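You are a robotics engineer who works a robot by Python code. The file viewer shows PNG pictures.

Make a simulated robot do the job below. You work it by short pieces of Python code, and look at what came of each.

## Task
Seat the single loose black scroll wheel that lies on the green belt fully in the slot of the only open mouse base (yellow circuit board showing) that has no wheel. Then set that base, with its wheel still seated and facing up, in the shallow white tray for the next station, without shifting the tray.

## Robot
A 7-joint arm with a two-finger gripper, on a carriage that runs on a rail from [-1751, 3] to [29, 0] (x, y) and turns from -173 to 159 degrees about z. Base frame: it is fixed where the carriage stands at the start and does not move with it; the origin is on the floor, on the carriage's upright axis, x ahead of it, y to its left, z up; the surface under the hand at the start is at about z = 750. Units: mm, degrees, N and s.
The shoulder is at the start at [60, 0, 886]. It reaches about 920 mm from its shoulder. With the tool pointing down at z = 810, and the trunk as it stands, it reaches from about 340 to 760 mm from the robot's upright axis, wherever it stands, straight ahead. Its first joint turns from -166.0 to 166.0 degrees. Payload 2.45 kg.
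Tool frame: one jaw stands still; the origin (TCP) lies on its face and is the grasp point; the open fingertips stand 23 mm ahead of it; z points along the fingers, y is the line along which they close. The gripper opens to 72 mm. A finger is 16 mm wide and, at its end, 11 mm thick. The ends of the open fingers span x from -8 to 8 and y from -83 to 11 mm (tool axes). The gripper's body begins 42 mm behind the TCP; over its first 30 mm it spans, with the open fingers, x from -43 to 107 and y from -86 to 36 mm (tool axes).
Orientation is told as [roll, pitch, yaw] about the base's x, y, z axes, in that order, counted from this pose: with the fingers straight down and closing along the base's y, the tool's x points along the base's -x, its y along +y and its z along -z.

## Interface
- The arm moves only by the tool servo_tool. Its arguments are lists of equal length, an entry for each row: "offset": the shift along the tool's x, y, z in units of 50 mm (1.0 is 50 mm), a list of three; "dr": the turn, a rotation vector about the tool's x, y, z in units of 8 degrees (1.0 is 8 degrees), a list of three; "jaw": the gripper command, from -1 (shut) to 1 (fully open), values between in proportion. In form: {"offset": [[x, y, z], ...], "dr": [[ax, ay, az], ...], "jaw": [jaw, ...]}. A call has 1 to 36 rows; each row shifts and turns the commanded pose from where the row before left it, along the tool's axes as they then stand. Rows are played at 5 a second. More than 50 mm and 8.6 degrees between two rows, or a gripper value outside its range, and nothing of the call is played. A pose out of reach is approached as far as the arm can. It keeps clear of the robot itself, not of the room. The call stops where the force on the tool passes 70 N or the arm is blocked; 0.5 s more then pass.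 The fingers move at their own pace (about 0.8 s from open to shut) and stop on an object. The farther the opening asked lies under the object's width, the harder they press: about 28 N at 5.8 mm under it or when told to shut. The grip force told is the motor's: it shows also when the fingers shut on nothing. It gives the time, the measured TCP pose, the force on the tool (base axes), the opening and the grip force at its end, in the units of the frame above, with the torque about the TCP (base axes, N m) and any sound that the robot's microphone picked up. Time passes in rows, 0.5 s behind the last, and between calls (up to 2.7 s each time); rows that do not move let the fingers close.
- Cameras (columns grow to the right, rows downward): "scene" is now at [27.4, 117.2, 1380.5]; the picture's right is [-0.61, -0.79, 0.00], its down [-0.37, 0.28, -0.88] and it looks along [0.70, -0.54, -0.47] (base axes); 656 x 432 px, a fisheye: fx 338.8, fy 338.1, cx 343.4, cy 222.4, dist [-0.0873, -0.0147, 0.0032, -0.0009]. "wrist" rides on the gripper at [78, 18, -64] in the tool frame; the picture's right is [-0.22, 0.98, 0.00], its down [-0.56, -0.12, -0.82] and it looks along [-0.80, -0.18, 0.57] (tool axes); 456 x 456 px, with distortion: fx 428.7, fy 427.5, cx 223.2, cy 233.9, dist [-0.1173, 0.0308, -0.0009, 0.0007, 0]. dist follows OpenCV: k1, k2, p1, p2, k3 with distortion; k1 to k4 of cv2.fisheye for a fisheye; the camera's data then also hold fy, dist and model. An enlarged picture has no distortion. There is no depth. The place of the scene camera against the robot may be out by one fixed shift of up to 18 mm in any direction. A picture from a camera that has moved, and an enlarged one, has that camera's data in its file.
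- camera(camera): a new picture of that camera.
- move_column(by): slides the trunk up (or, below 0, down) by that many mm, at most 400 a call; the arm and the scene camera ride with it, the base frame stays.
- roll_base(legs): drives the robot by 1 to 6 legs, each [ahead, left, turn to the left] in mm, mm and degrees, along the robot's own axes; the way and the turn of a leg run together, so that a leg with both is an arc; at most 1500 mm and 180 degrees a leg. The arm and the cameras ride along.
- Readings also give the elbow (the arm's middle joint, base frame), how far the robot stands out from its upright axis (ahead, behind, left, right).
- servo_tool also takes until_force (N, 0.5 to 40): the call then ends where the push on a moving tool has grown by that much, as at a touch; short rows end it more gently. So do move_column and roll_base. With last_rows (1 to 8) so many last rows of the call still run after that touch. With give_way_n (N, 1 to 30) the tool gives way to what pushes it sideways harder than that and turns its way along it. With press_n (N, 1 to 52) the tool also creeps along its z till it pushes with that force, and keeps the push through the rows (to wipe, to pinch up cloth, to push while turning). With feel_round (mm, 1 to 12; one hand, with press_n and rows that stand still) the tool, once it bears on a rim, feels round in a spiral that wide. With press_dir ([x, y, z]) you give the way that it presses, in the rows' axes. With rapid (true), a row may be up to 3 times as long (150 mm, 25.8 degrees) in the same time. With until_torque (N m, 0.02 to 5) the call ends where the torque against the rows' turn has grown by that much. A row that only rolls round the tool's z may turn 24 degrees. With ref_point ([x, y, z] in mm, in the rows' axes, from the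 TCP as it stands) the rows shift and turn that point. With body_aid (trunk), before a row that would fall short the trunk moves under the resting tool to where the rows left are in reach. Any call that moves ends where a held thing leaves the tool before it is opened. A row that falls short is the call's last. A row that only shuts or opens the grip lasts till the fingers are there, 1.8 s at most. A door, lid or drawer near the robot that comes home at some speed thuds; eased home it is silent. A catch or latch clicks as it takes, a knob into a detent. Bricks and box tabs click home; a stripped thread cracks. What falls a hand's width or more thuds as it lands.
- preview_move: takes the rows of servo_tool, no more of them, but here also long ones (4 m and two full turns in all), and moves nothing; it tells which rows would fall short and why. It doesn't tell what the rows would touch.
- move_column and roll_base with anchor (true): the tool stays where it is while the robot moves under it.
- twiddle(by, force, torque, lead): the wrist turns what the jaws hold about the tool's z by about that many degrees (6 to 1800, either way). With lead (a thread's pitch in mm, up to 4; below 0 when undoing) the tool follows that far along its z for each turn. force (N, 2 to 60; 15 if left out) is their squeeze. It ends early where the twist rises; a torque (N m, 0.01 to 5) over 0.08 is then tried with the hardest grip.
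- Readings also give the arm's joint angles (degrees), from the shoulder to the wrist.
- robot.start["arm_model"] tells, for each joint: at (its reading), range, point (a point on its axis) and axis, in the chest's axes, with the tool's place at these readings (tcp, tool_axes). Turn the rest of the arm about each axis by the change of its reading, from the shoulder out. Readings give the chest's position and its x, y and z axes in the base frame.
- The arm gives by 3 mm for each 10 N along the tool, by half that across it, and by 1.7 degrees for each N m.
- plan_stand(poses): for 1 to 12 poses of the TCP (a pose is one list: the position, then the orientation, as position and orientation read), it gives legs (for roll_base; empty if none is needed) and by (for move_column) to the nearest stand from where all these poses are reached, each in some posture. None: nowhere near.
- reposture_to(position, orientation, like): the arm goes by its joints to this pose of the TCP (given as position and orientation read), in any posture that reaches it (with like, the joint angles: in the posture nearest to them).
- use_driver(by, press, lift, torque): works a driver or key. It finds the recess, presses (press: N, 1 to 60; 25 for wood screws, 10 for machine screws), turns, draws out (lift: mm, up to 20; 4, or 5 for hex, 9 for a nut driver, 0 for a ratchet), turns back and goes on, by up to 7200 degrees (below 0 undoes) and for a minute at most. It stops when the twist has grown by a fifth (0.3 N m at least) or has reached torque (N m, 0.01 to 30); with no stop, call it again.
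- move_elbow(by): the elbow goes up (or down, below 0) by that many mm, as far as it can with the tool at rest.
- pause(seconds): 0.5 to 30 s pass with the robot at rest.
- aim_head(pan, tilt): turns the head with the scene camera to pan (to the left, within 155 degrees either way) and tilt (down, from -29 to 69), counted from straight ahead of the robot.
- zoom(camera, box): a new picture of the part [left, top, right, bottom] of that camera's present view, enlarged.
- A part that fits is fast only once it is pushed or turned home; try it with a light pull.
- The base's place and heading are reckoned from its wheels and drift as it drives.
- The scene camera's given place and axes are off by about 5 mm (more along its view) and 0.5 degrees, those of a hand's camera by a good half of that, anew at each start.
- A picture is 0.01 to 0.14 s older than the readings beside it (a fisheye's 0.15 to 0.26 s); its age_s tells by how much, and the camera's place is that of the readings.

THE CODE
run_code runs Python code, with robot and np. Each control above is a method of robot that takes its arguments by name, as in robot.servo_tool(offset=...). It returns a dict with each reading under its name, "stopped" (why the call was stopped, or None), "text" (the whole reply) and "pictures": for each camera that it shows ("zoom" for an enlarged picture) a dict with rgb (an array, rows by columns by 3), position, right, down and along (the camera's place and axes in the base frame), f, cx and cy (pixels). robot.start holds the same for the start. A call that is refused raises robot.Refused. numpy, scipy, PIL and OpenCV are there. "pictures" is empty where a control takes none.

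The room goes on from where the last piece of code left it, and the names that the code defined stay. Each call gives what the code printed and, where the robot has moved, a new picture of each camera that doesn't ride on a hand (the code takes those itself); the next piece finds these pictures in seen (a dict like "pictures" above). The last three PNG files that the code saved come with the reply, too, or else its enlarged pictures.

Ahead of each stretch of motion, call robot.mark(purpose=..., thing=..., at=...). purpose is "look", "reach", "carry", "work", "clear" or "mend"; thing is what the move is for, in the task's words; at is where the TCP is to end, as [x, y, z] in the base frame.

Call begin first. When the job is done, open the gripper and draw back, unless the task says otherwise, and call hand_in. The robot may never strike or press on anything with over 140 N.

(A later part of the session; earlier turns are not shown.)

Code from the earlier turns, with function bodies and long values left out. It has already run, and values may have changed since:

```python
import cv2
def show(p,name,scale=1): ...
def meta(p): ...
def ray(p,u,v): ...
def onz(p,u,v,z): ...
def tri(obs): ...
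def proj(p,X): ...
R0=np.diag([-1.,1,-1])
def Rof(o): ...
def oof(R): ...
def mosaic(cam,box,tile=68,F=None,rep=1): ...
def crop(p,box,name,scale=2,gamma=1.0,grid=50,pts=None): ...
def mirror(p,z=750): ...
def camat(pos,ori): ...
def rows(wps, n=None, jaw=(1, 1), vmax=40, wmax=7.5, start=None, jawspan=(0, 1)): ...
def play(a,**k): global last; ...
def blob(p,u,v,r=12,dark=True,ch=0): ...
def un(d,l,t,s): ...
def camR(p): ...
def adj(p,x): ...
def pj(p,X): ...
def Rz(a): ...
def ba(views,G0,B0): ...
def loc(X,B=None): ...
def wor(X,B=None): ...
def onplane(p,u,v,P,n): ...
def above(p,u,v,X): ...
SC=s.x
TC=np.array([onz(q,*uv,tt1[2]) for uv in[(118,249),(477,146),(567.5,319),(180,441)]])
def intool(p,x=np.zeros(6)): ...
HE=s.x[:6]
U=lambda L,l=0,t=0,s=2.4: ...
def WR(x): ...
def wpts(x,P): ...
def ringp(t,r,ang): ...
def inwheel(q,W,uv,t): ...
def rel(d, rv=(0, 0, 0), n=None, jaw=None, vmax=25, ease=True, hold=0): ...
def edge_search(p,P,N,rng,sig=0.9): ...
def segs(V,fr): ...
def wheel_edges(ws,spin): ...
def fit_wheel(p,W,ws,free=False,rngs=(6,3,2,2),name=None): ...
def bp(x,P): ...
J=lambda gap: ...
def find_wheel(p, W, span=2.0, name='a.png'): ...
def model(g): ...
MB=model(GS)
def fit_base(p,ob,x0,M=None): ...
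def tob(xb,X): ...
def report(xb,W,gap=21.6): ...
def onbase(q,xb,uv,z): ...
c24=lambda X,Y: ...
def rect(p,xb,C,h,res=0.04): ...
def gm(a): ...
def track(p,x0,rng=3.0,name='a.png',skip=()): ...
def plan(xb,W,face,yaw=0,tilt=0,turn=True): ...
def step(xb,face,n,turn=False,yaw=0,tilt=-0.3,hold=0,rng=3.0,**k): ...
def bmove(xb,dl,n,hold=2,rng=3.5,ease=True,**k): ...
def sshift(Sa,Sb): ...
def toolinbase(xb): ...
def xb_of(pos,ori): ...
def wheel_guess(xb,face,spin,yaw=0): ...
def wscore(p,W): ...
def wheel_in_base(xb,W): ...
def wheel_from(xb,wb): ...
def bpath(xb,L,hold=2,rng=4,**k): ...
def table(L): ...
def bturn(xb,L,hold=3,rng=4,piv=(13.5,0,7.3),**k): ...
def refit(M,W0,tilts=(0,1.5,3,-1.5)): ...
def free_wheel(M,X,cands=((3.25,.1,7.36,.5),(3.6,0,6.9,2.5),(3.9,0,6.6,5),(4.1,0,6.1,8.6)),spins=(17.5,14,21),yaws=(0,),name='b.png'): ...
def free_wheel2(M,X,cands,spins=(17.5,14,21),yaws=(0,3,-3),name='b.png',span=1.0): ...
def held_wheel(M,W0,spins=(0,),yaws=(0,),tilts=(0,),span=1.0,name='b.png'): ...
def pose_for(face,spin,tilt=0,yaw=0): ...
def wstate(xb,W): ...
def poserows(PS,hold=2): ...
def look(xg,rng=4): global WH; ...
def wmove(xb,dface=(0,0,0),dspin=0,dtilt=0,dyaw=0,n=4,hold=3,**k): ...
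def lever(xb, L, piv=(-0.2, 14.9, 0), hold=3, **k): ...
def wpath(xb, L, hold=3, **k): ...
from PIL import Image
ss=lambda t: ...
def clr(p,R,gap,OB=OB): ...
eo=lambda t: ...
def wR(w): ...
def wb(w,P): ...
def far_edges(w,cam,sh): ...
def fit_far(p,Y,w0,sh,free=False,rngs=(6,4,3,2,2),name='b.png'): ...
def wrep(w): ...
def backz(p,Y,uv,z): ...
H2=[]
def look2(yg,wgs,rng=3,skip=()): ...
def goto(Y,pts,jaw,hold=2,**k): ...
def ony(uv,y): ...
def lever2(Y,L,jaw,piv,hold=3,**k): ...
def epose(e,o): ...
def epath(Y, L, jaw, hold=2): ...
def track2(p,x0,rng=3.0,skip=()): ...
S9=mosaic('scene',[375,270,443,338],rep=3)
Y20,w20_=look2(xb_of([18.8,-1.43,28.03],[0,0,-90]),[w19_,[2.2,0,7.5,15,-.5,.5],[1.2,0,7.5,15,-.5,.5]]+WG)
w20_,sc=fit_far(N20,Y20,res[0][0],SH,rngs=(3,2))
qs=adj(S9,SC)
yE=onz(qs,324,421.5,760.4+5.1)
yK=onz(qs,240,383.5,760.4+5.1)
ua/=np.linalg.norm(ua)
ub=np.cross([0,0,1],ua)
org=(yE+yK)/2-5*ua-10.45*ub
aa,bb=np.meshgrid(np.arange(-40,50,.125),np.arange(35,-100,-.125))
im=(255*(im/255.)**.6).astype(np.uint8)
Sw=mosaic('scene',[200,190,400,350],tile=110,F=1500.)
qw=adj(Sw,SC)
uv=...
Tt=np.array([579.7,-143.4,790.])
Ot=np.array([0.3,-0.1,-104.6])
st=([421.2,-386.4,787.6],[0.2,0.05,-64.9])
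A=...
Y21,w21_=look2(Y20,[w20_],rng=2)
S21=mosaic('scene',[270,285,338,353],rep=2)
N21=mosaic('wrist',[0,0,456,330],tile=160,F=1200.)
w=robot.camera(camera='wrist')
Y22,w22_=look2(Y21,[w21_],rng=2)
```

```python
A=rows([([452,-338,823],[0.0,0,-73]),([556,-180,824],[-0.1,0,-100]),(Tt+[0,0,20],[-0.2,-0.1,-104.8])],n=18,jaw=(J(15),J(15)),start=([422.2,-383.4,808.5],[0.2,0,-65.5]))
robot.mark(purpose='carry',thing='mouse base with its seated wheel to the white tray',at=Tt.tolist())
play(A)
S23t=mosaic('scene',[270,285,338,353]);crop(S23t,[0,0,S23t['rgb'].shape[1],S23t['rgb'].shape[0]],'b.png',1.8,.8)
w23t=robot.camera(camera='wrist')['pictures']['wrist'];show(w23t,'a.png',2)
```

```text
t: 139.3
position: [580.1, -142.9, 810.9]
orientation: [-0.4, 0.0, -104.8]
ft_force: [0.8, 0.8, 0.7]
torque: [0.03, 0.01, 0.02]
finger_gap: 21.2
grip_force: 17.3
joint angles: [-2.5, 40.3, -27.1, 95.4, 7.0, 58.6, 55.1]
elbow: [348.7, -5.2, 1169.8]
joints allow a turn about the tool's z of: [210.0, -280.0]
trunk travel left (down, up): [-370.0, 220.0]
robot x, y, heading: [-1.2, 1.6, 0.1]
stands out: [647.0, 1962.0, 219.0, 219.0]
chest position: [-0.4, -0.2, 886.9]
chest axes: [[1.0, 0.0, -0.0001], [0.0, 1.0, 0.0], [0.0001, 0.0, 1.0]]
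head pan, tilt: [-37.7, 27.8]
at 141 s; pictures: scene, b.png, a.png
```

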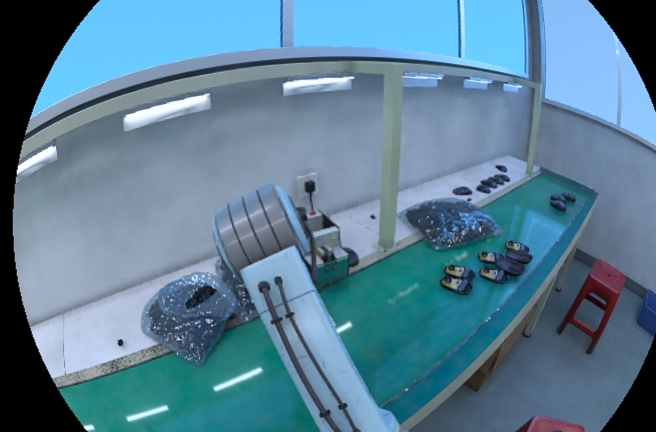

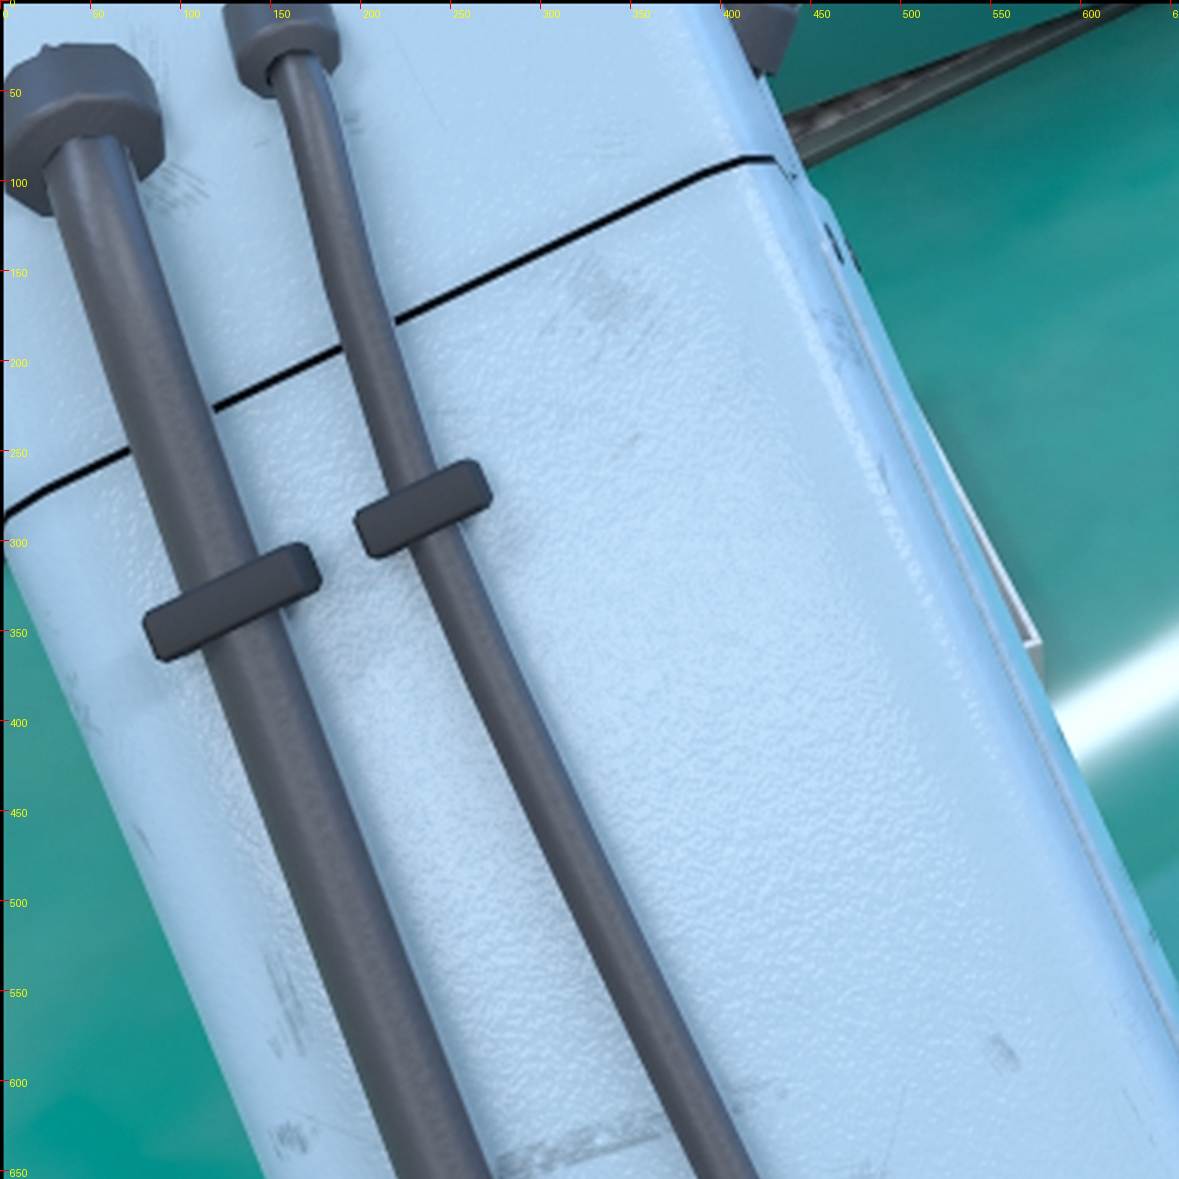

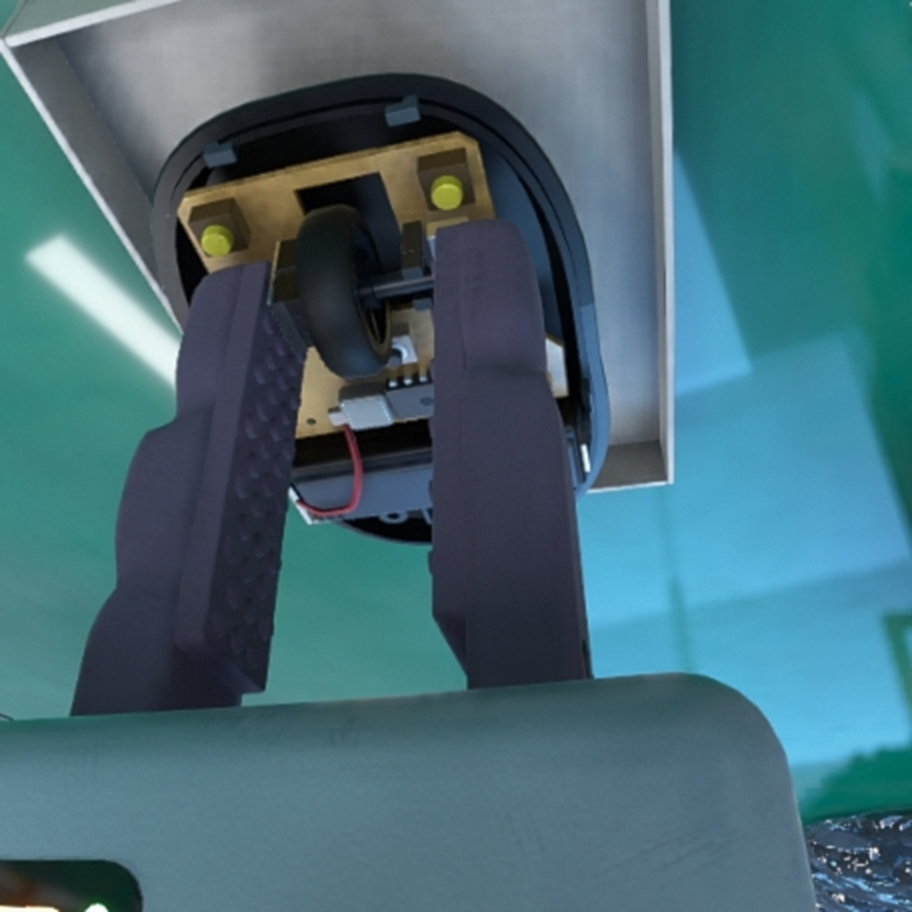

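```python
for uv in((1,38),(673,484),(309,524),(668,2),(185,1)):
    print(uv,[backz(w23t,Y22,(uv[0]/2-.25,uv[1]/2-.25),z).round(1).tolist() for z in(-18.1,-19.1,-20.1)],onz(adj(w23t,HE),uv[0]/2-.25,uv[1]/2-.25,763.2))
```

```text
(1, 38) [[-35.6, 34.3, -18.1], [-36.2, 34.0, -19.1], [-36.9, 33.6, -20.1]] [536.41 -95.49 763.2 ]
(673, 484) [[50.8, -98.6, -18.1], [51.0, -100.2, -19.1], [51.1, -101.8, -20.1]] [ 587.9  -242.27  763.2 ]
(309, 524) [[-38.2, -94.5, -18.1], [-38.8, -96.1, -19.1], [-39.5, -97.6, -20.1]] [ 502.26 -219.56  763.2 ]
(668, 2) [[52.0, 17.4, -18.1], [52.2, 16.9, -19.1], [52.3, 16.4, -20.1]] [ 617.15 -132.42  763.2 ]
(185, 1) [[-9.1, 32.1, -18.1], [-9.5, 31.8, -19.1], [-9.9, 31.4, -20.1]] [ 561.84 -103.97  763.2 ]
at 141 s; pictures: none, as the robot has not moved
```

```python
robot.mark(purpose='carry',thing='mouse base with its seated wheel into the white tray',at=[580.8,-145.2,789.8])
Rb=R0@WR(Y22);dz=[2.5,4,4,3.5,2.5,1.6,1.1,.8,.7,.7,.7,.7,.7,.7];fr=[.3,.4,.3]+[0]*11
play(dict(offset=[(Rb@np.array([1.5*f,-1.5*f,-z])/50).tolist() for z,f in zip(dz,fr)],dr=[[0,0,f*1.0/8] for f in fr],jaw=[J(15)]*len(dz)),until_force=2.0)
w24t=robot.camera(camera='wrist')['pictures']['wrist'];show(w24t,'a.png',2)
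```

```text
t: 144.1
position: [580.8, -144.3, 789.5]
orientation: [-0.2, 0.1, -105.7]
ft_force: [-1.3, 0.0, 0.2]
torque: [-0.05, -0.04, 0.0]
finger_gap: 21.2
grip_force: 27.6
joint angles: [-2.0, 42.2, -26.6, 96.0, 9.1, 55.9, 55.7]
elbow: [357.9, -7.6, 1164.9]
joints allow a turn about the tool's z of: [210.0, -280.0]
trunk travel left (down, up): [-370.0, 220.0]
robot x, y, heading: [-1.2, 1.6, 0.1]
stands out: [647.0, 1962.0, 218.0, 218.0]
chest position: [-0.5, -0.2, 886.9]
chest axes: [[1.0, 0.0, 0.0], [0.0, 1.0, 0.0], [0.0, 0.0, 1.0]]
head pan, tilt: [-37.7, 27.8]
stopped in row 12: the force on the tool changed by as much as was asked; the commanded pose now lies on the row's line, as far along as the tool got
at 144 s; pictures: scene, a.png
```

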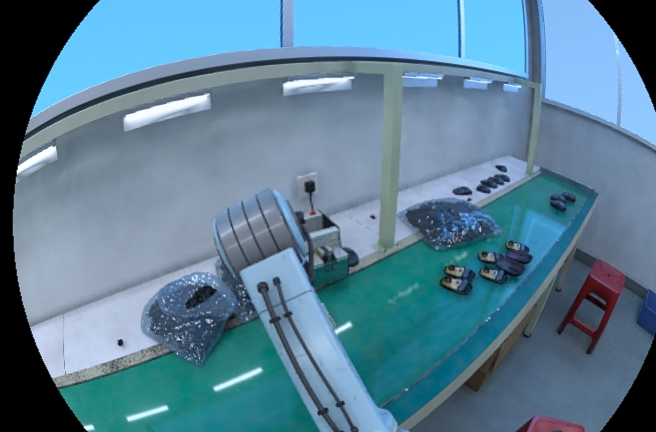

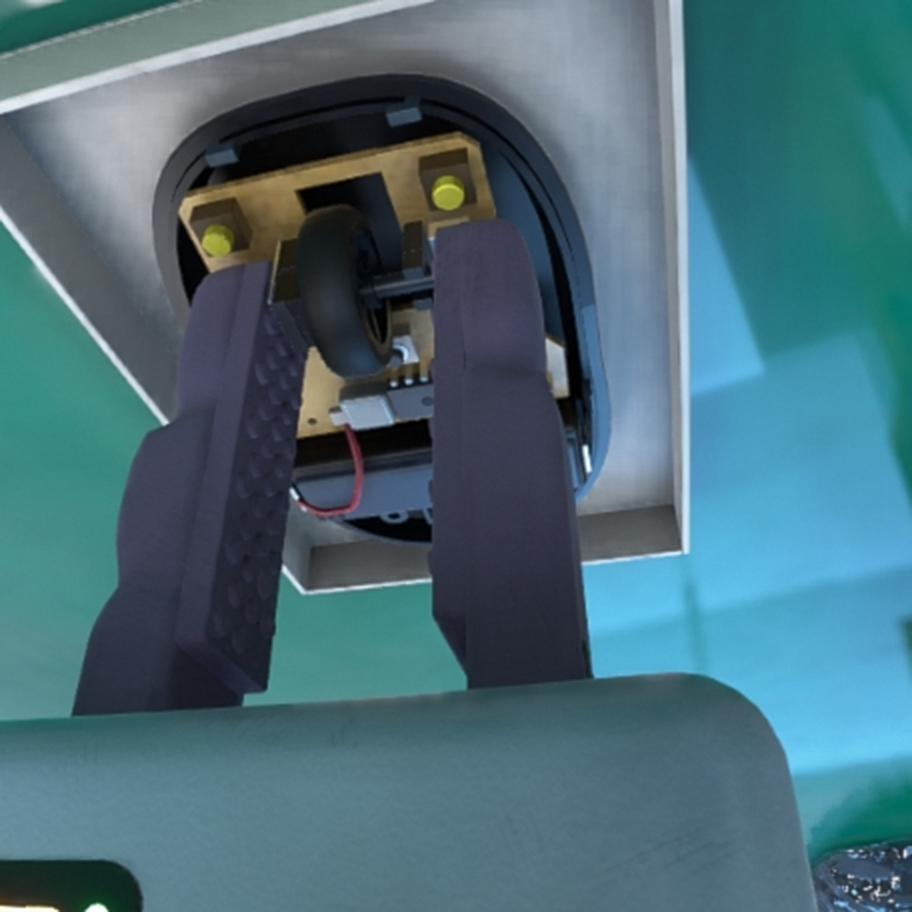

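```python
robot.mark(purpose='clear',thing='mouse base in the white tray',at=[583.8,-145.1,792])
L=[(0,0,0),(0,0,0),(0,.4,0),(0,1.0,-.4),(0,1.1,-1.0),(0,.6,-1.2),(0,0,0)]
play(dict(offset=(np.array(L)/50).tolist(),dr=[[0,0,0]]*7,jaw=[J(18.2),J(21.6),J(25),J(28.5),J(32),J(32),J(32)]))
Y25,w25_=look2(xb_of([20.8,-1.3,30.6],[0.3,0,-90]),[[a,0,7.55,15,-.7,.3] for a in(.9,1.1,1.3,1.5,1.8,2.2,2.6,3)]+[[4,-.3,6,16,8.5,0]])
```

```text
t: 146.0
position: [582.7, -146.1, 791.9]
orientation: [-0.2, 0.1, -105.7]
ft_force: [-0.2, 0.0, -0.9]
torque: [-0.02, 0.01, -0.01]
finger_gap: 31.8
grip_force: 0.1
joint angles: [-1.9, 42.3, -26.7, 95.4, 8.8, 56.5, 55.7]
elbow: [359.9, -5.9, 1164.9]
joints allow a turn about the tool's z of: [210.0, -280.0]
trunk travel left (down, up): [-370.0, 220.0]
robot x, y, heading: [-1.2, 1.6, 0.1]
stands out: [649.0, 1962.0, 219.0, 219.0]
chest position: [-0.5, -0.2, 886.9]
chest axes: [[1.0, 0.0, 0.0], [0.0, 1.0, 0.0], [0.0, 0.0, 1.0]]
head pan, tilt: [-37.7, 27.8]
base [  1.71 -20.35  30.15   0.    -0.46  90.47] {'v1': 0.1, 'v2': 0.1, 'sFE': 0.4, 'sFK': 0.4, 'yE': 0.2, 'yK': 0.4, 'cE': 0.5, 'cK': 0.1, 'pF': 0.5, 'chip': 0.4, 'hE': 0.2, 'hK': 0.3}
tool [20.58 -1.88 29.98] [ -0.46  -0.   -90.47] tips [[20.39, -1.88, 6.98], [-11.4, -1.61, 7.24]]
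score 319
stub [-3.28  0.01  7.64] axle end [17.68  0.08  7.54] fork in [0.07 7.57] fork out [0.07 7.55] face a 0.89 spin 15.0 tilt -0.26 yaw 0.19
at 146 s; pictures: scene, b.png, a.png
```

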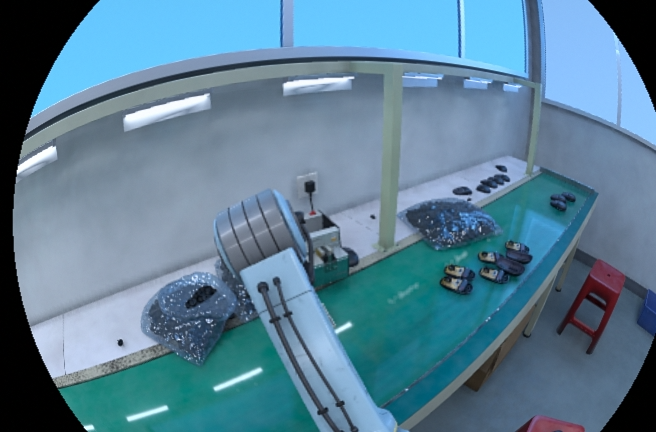

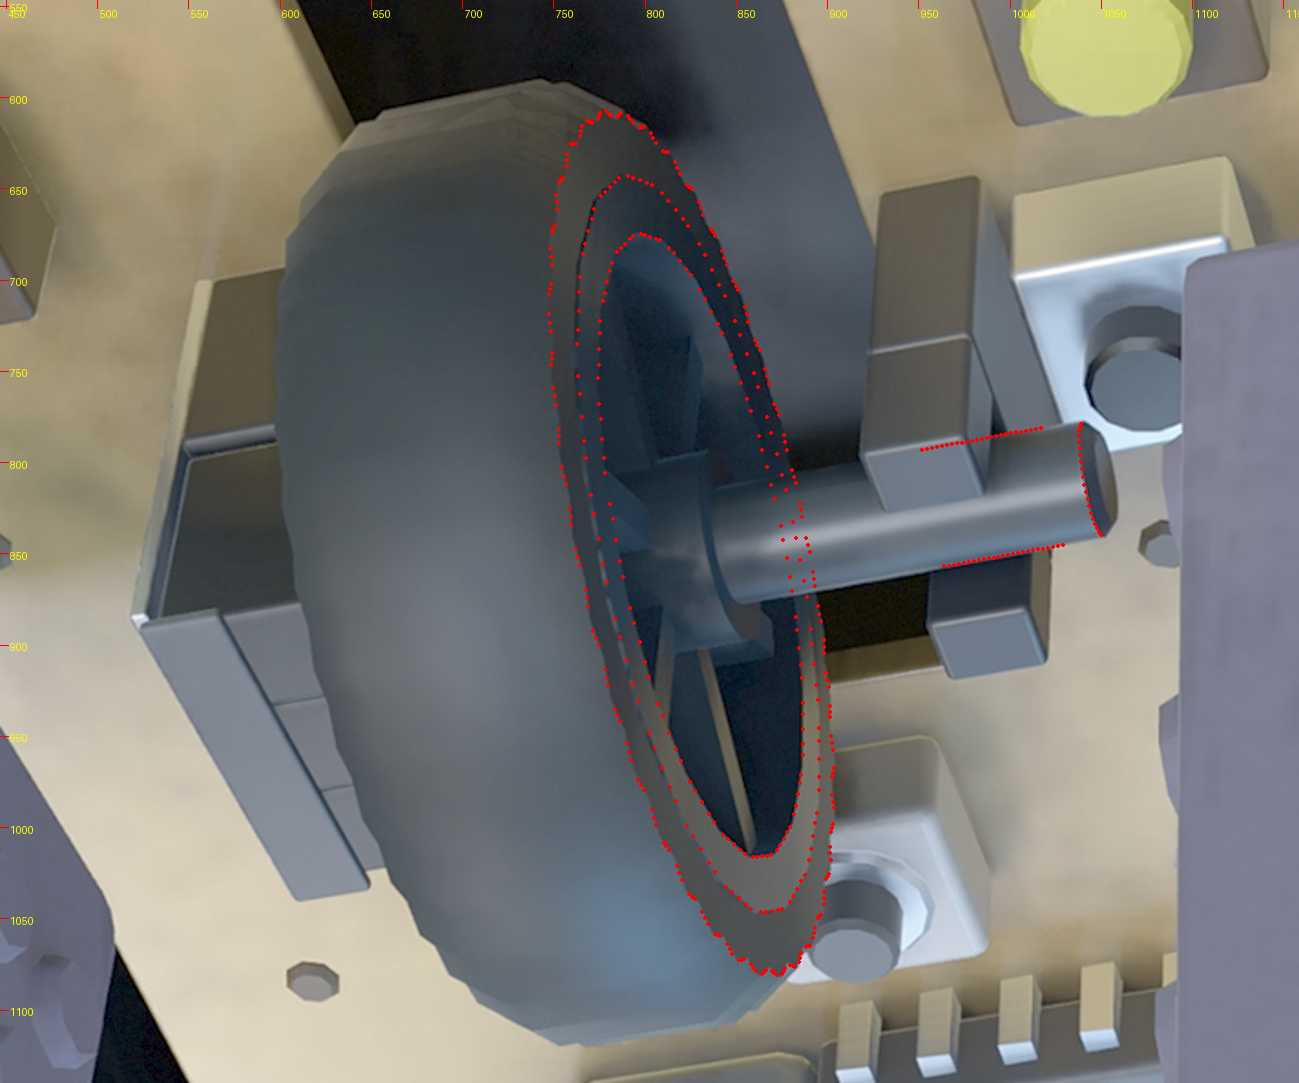

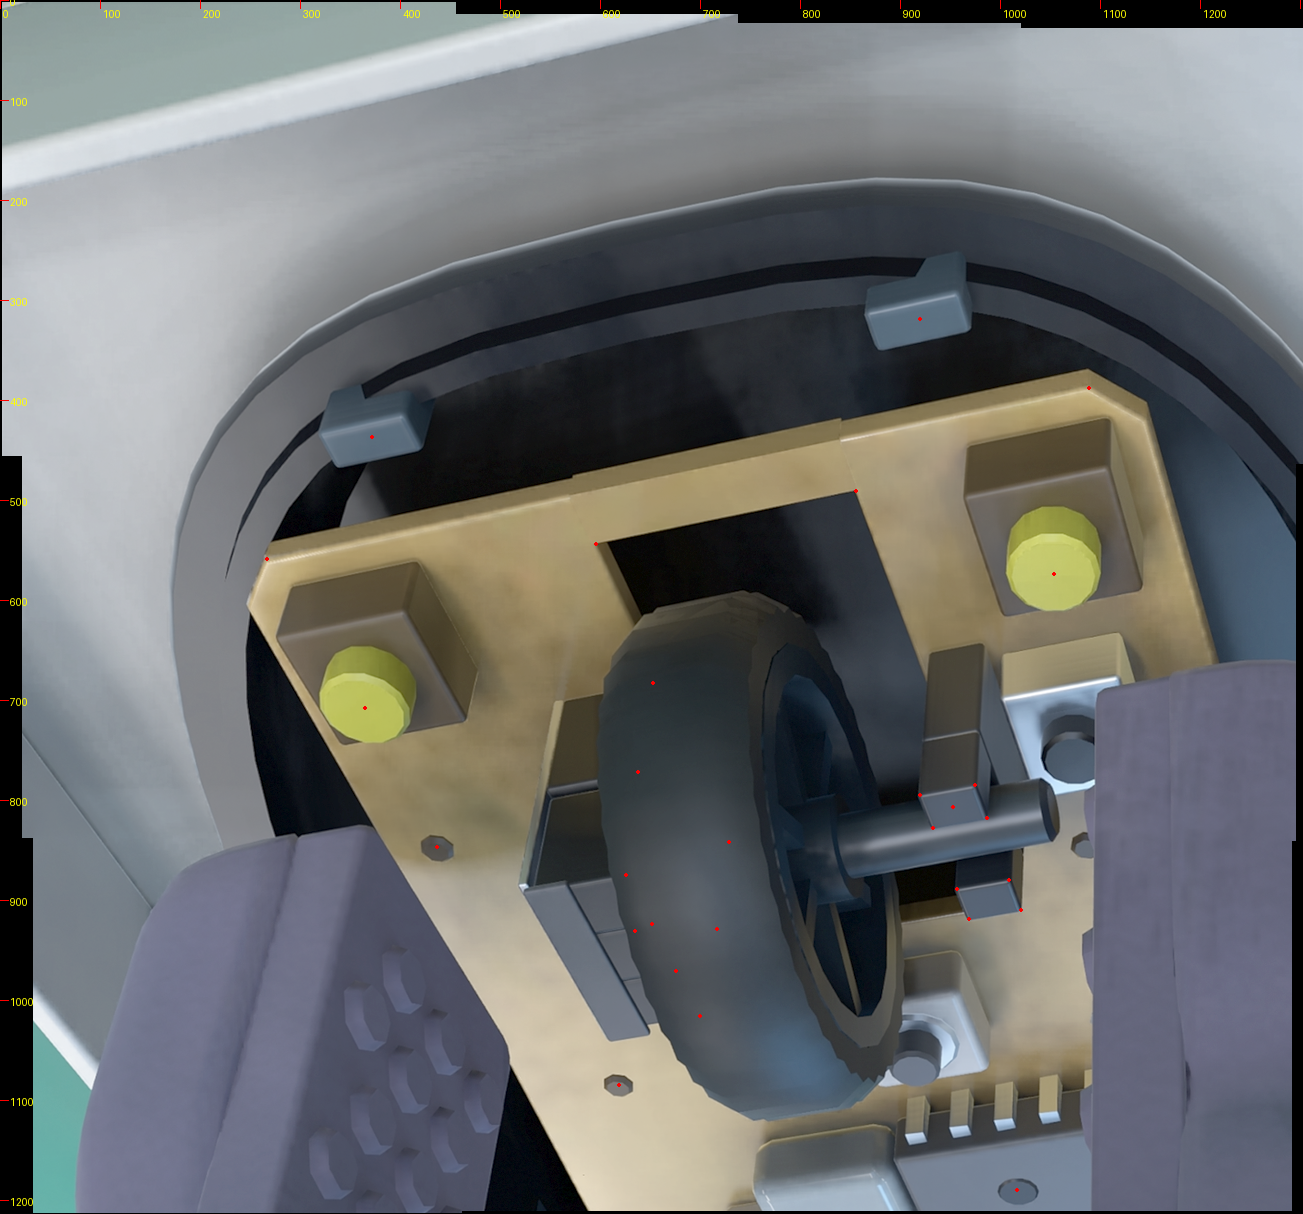

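```python
robot.mark(purpose='clear',thing='mouse base in the white tray',at=[572,-170,900])
play(rows([([583.5,-146.3,822],[-.2,.1,-105.7]),([572,-170,900],[0,0,-105.7])],n=10,jaw=(J(32),1),jawspan=(.35,.9)))
NF=mosaic('wrist',[0,0,456,300],tile=160,F=1200.);show(NF,'a.png')
SF=mosaic('scene',[270,285,338,353],rep=2);crop(SF,[0,0,SF['rgb'].shape[1],SF['rgb'].shape[0]],'b.png',1.8,.8,pts=pj(adj(SF,SC),np.array(TC)))
print(pj(adj(NF,HE),np.array(TC)))
```

```text
t: 148.3
position: [574.0, -169.1, 900.9]
orientation: [0.2, 0.0, -105.7]
ft_force: [-0.4, 0.7, -0.4]
torque: [-0.02, -0.01, -0.04]
finger_gap: 71.9
grip_force: 0.0
joint angles: [-1.4, 33.7, -30.1, 89.8, -1.5, 72.0, 52.3]
elbow: [312.0, -13.5, 1207.4]
joints allow a turn about the tool's z of: [210.0, -260.0]
trunk travel left (down, up): [-370.0, 220.0]
robot x, y, heading: [-1.2, 1.6, 0.1]
stands out: [637.0, 1962.0, 219.0, 232.0]
chest position: [-0.6, -0.2, 886.9]
chest axes: [[1.0, 0.0, 0.0001], [0.0, 1.0, 0.0001], [-0.0001, -0.0001, 1.0]]
head pan, tilt: [-37.7, 27.8]
[[ 835.43 -832.89]
 [ 918.97  245.99]
 [ 473.38  334.63]
 [  74.23 -551.24]]
at 148 s; pictures: scene, a.png, b.png
```

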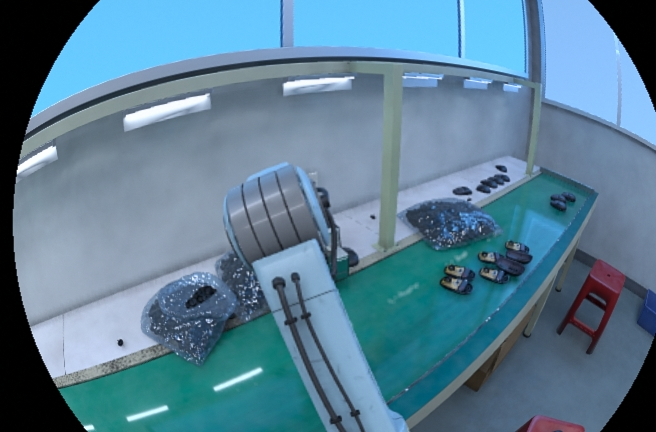

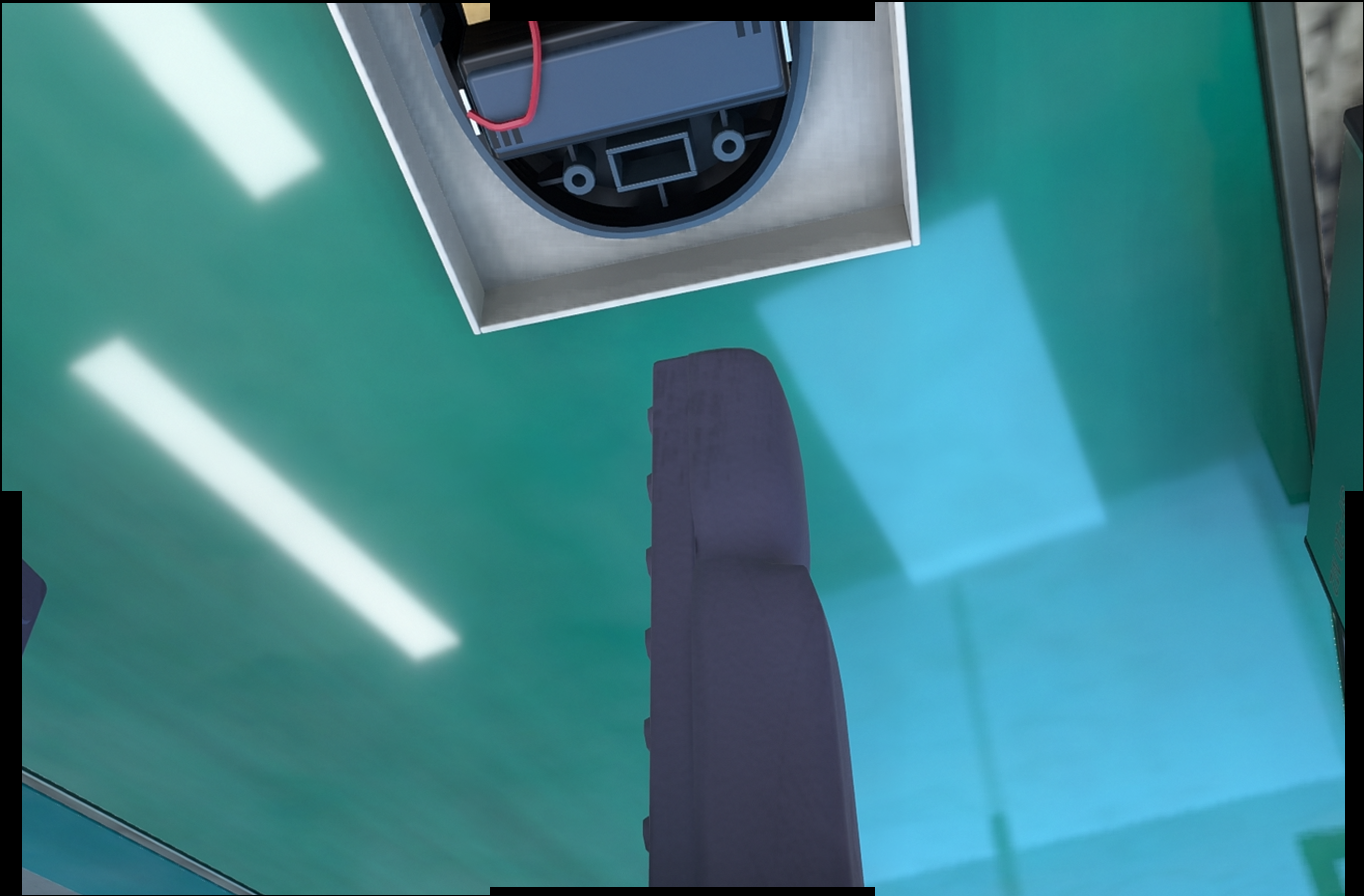

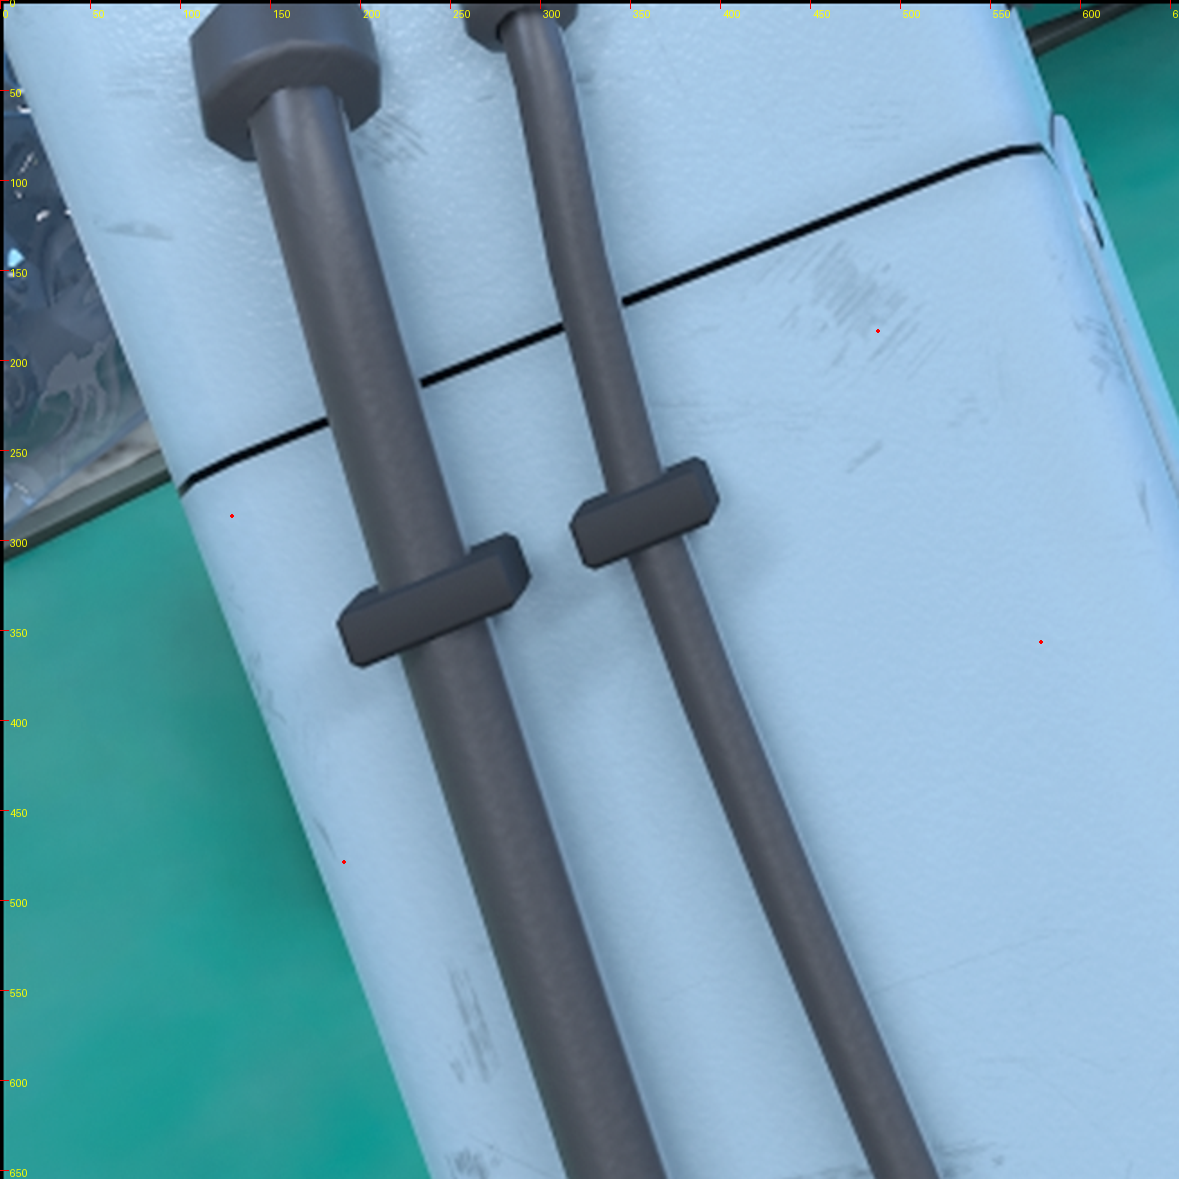

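```python
qf=adj(NF,HE)
for uv,c in(((920,245),TC[1]),((476,335),TC[2])): print('tray corner off by',onz(qf,*uv,763.2)-c)
p25=H2[-1][0]
for P,uv in((MB['post2'],(728,146)),([10-18.86,-69.14,-.9],(578,179))):
    Wp=p25['tcp']+Rof(p25['ori'])@bp(Y25,np.array([P],float))[0];print('base post off by',onz(qf,*uv,Wp[2])-Wp)
```

```text
tray corner off by [ 0.24  0.11 -0.  ]
tray corner off by [ 0.41 -0.33 -0.  ]
base post off by [-0.04  1.23  0.  ]
base post off by [-0.15  1.16  0.  ]
at 148 s; pictures: none, as the robot has not moved
```

Request:
hand_in()

```text
Handed in.
```

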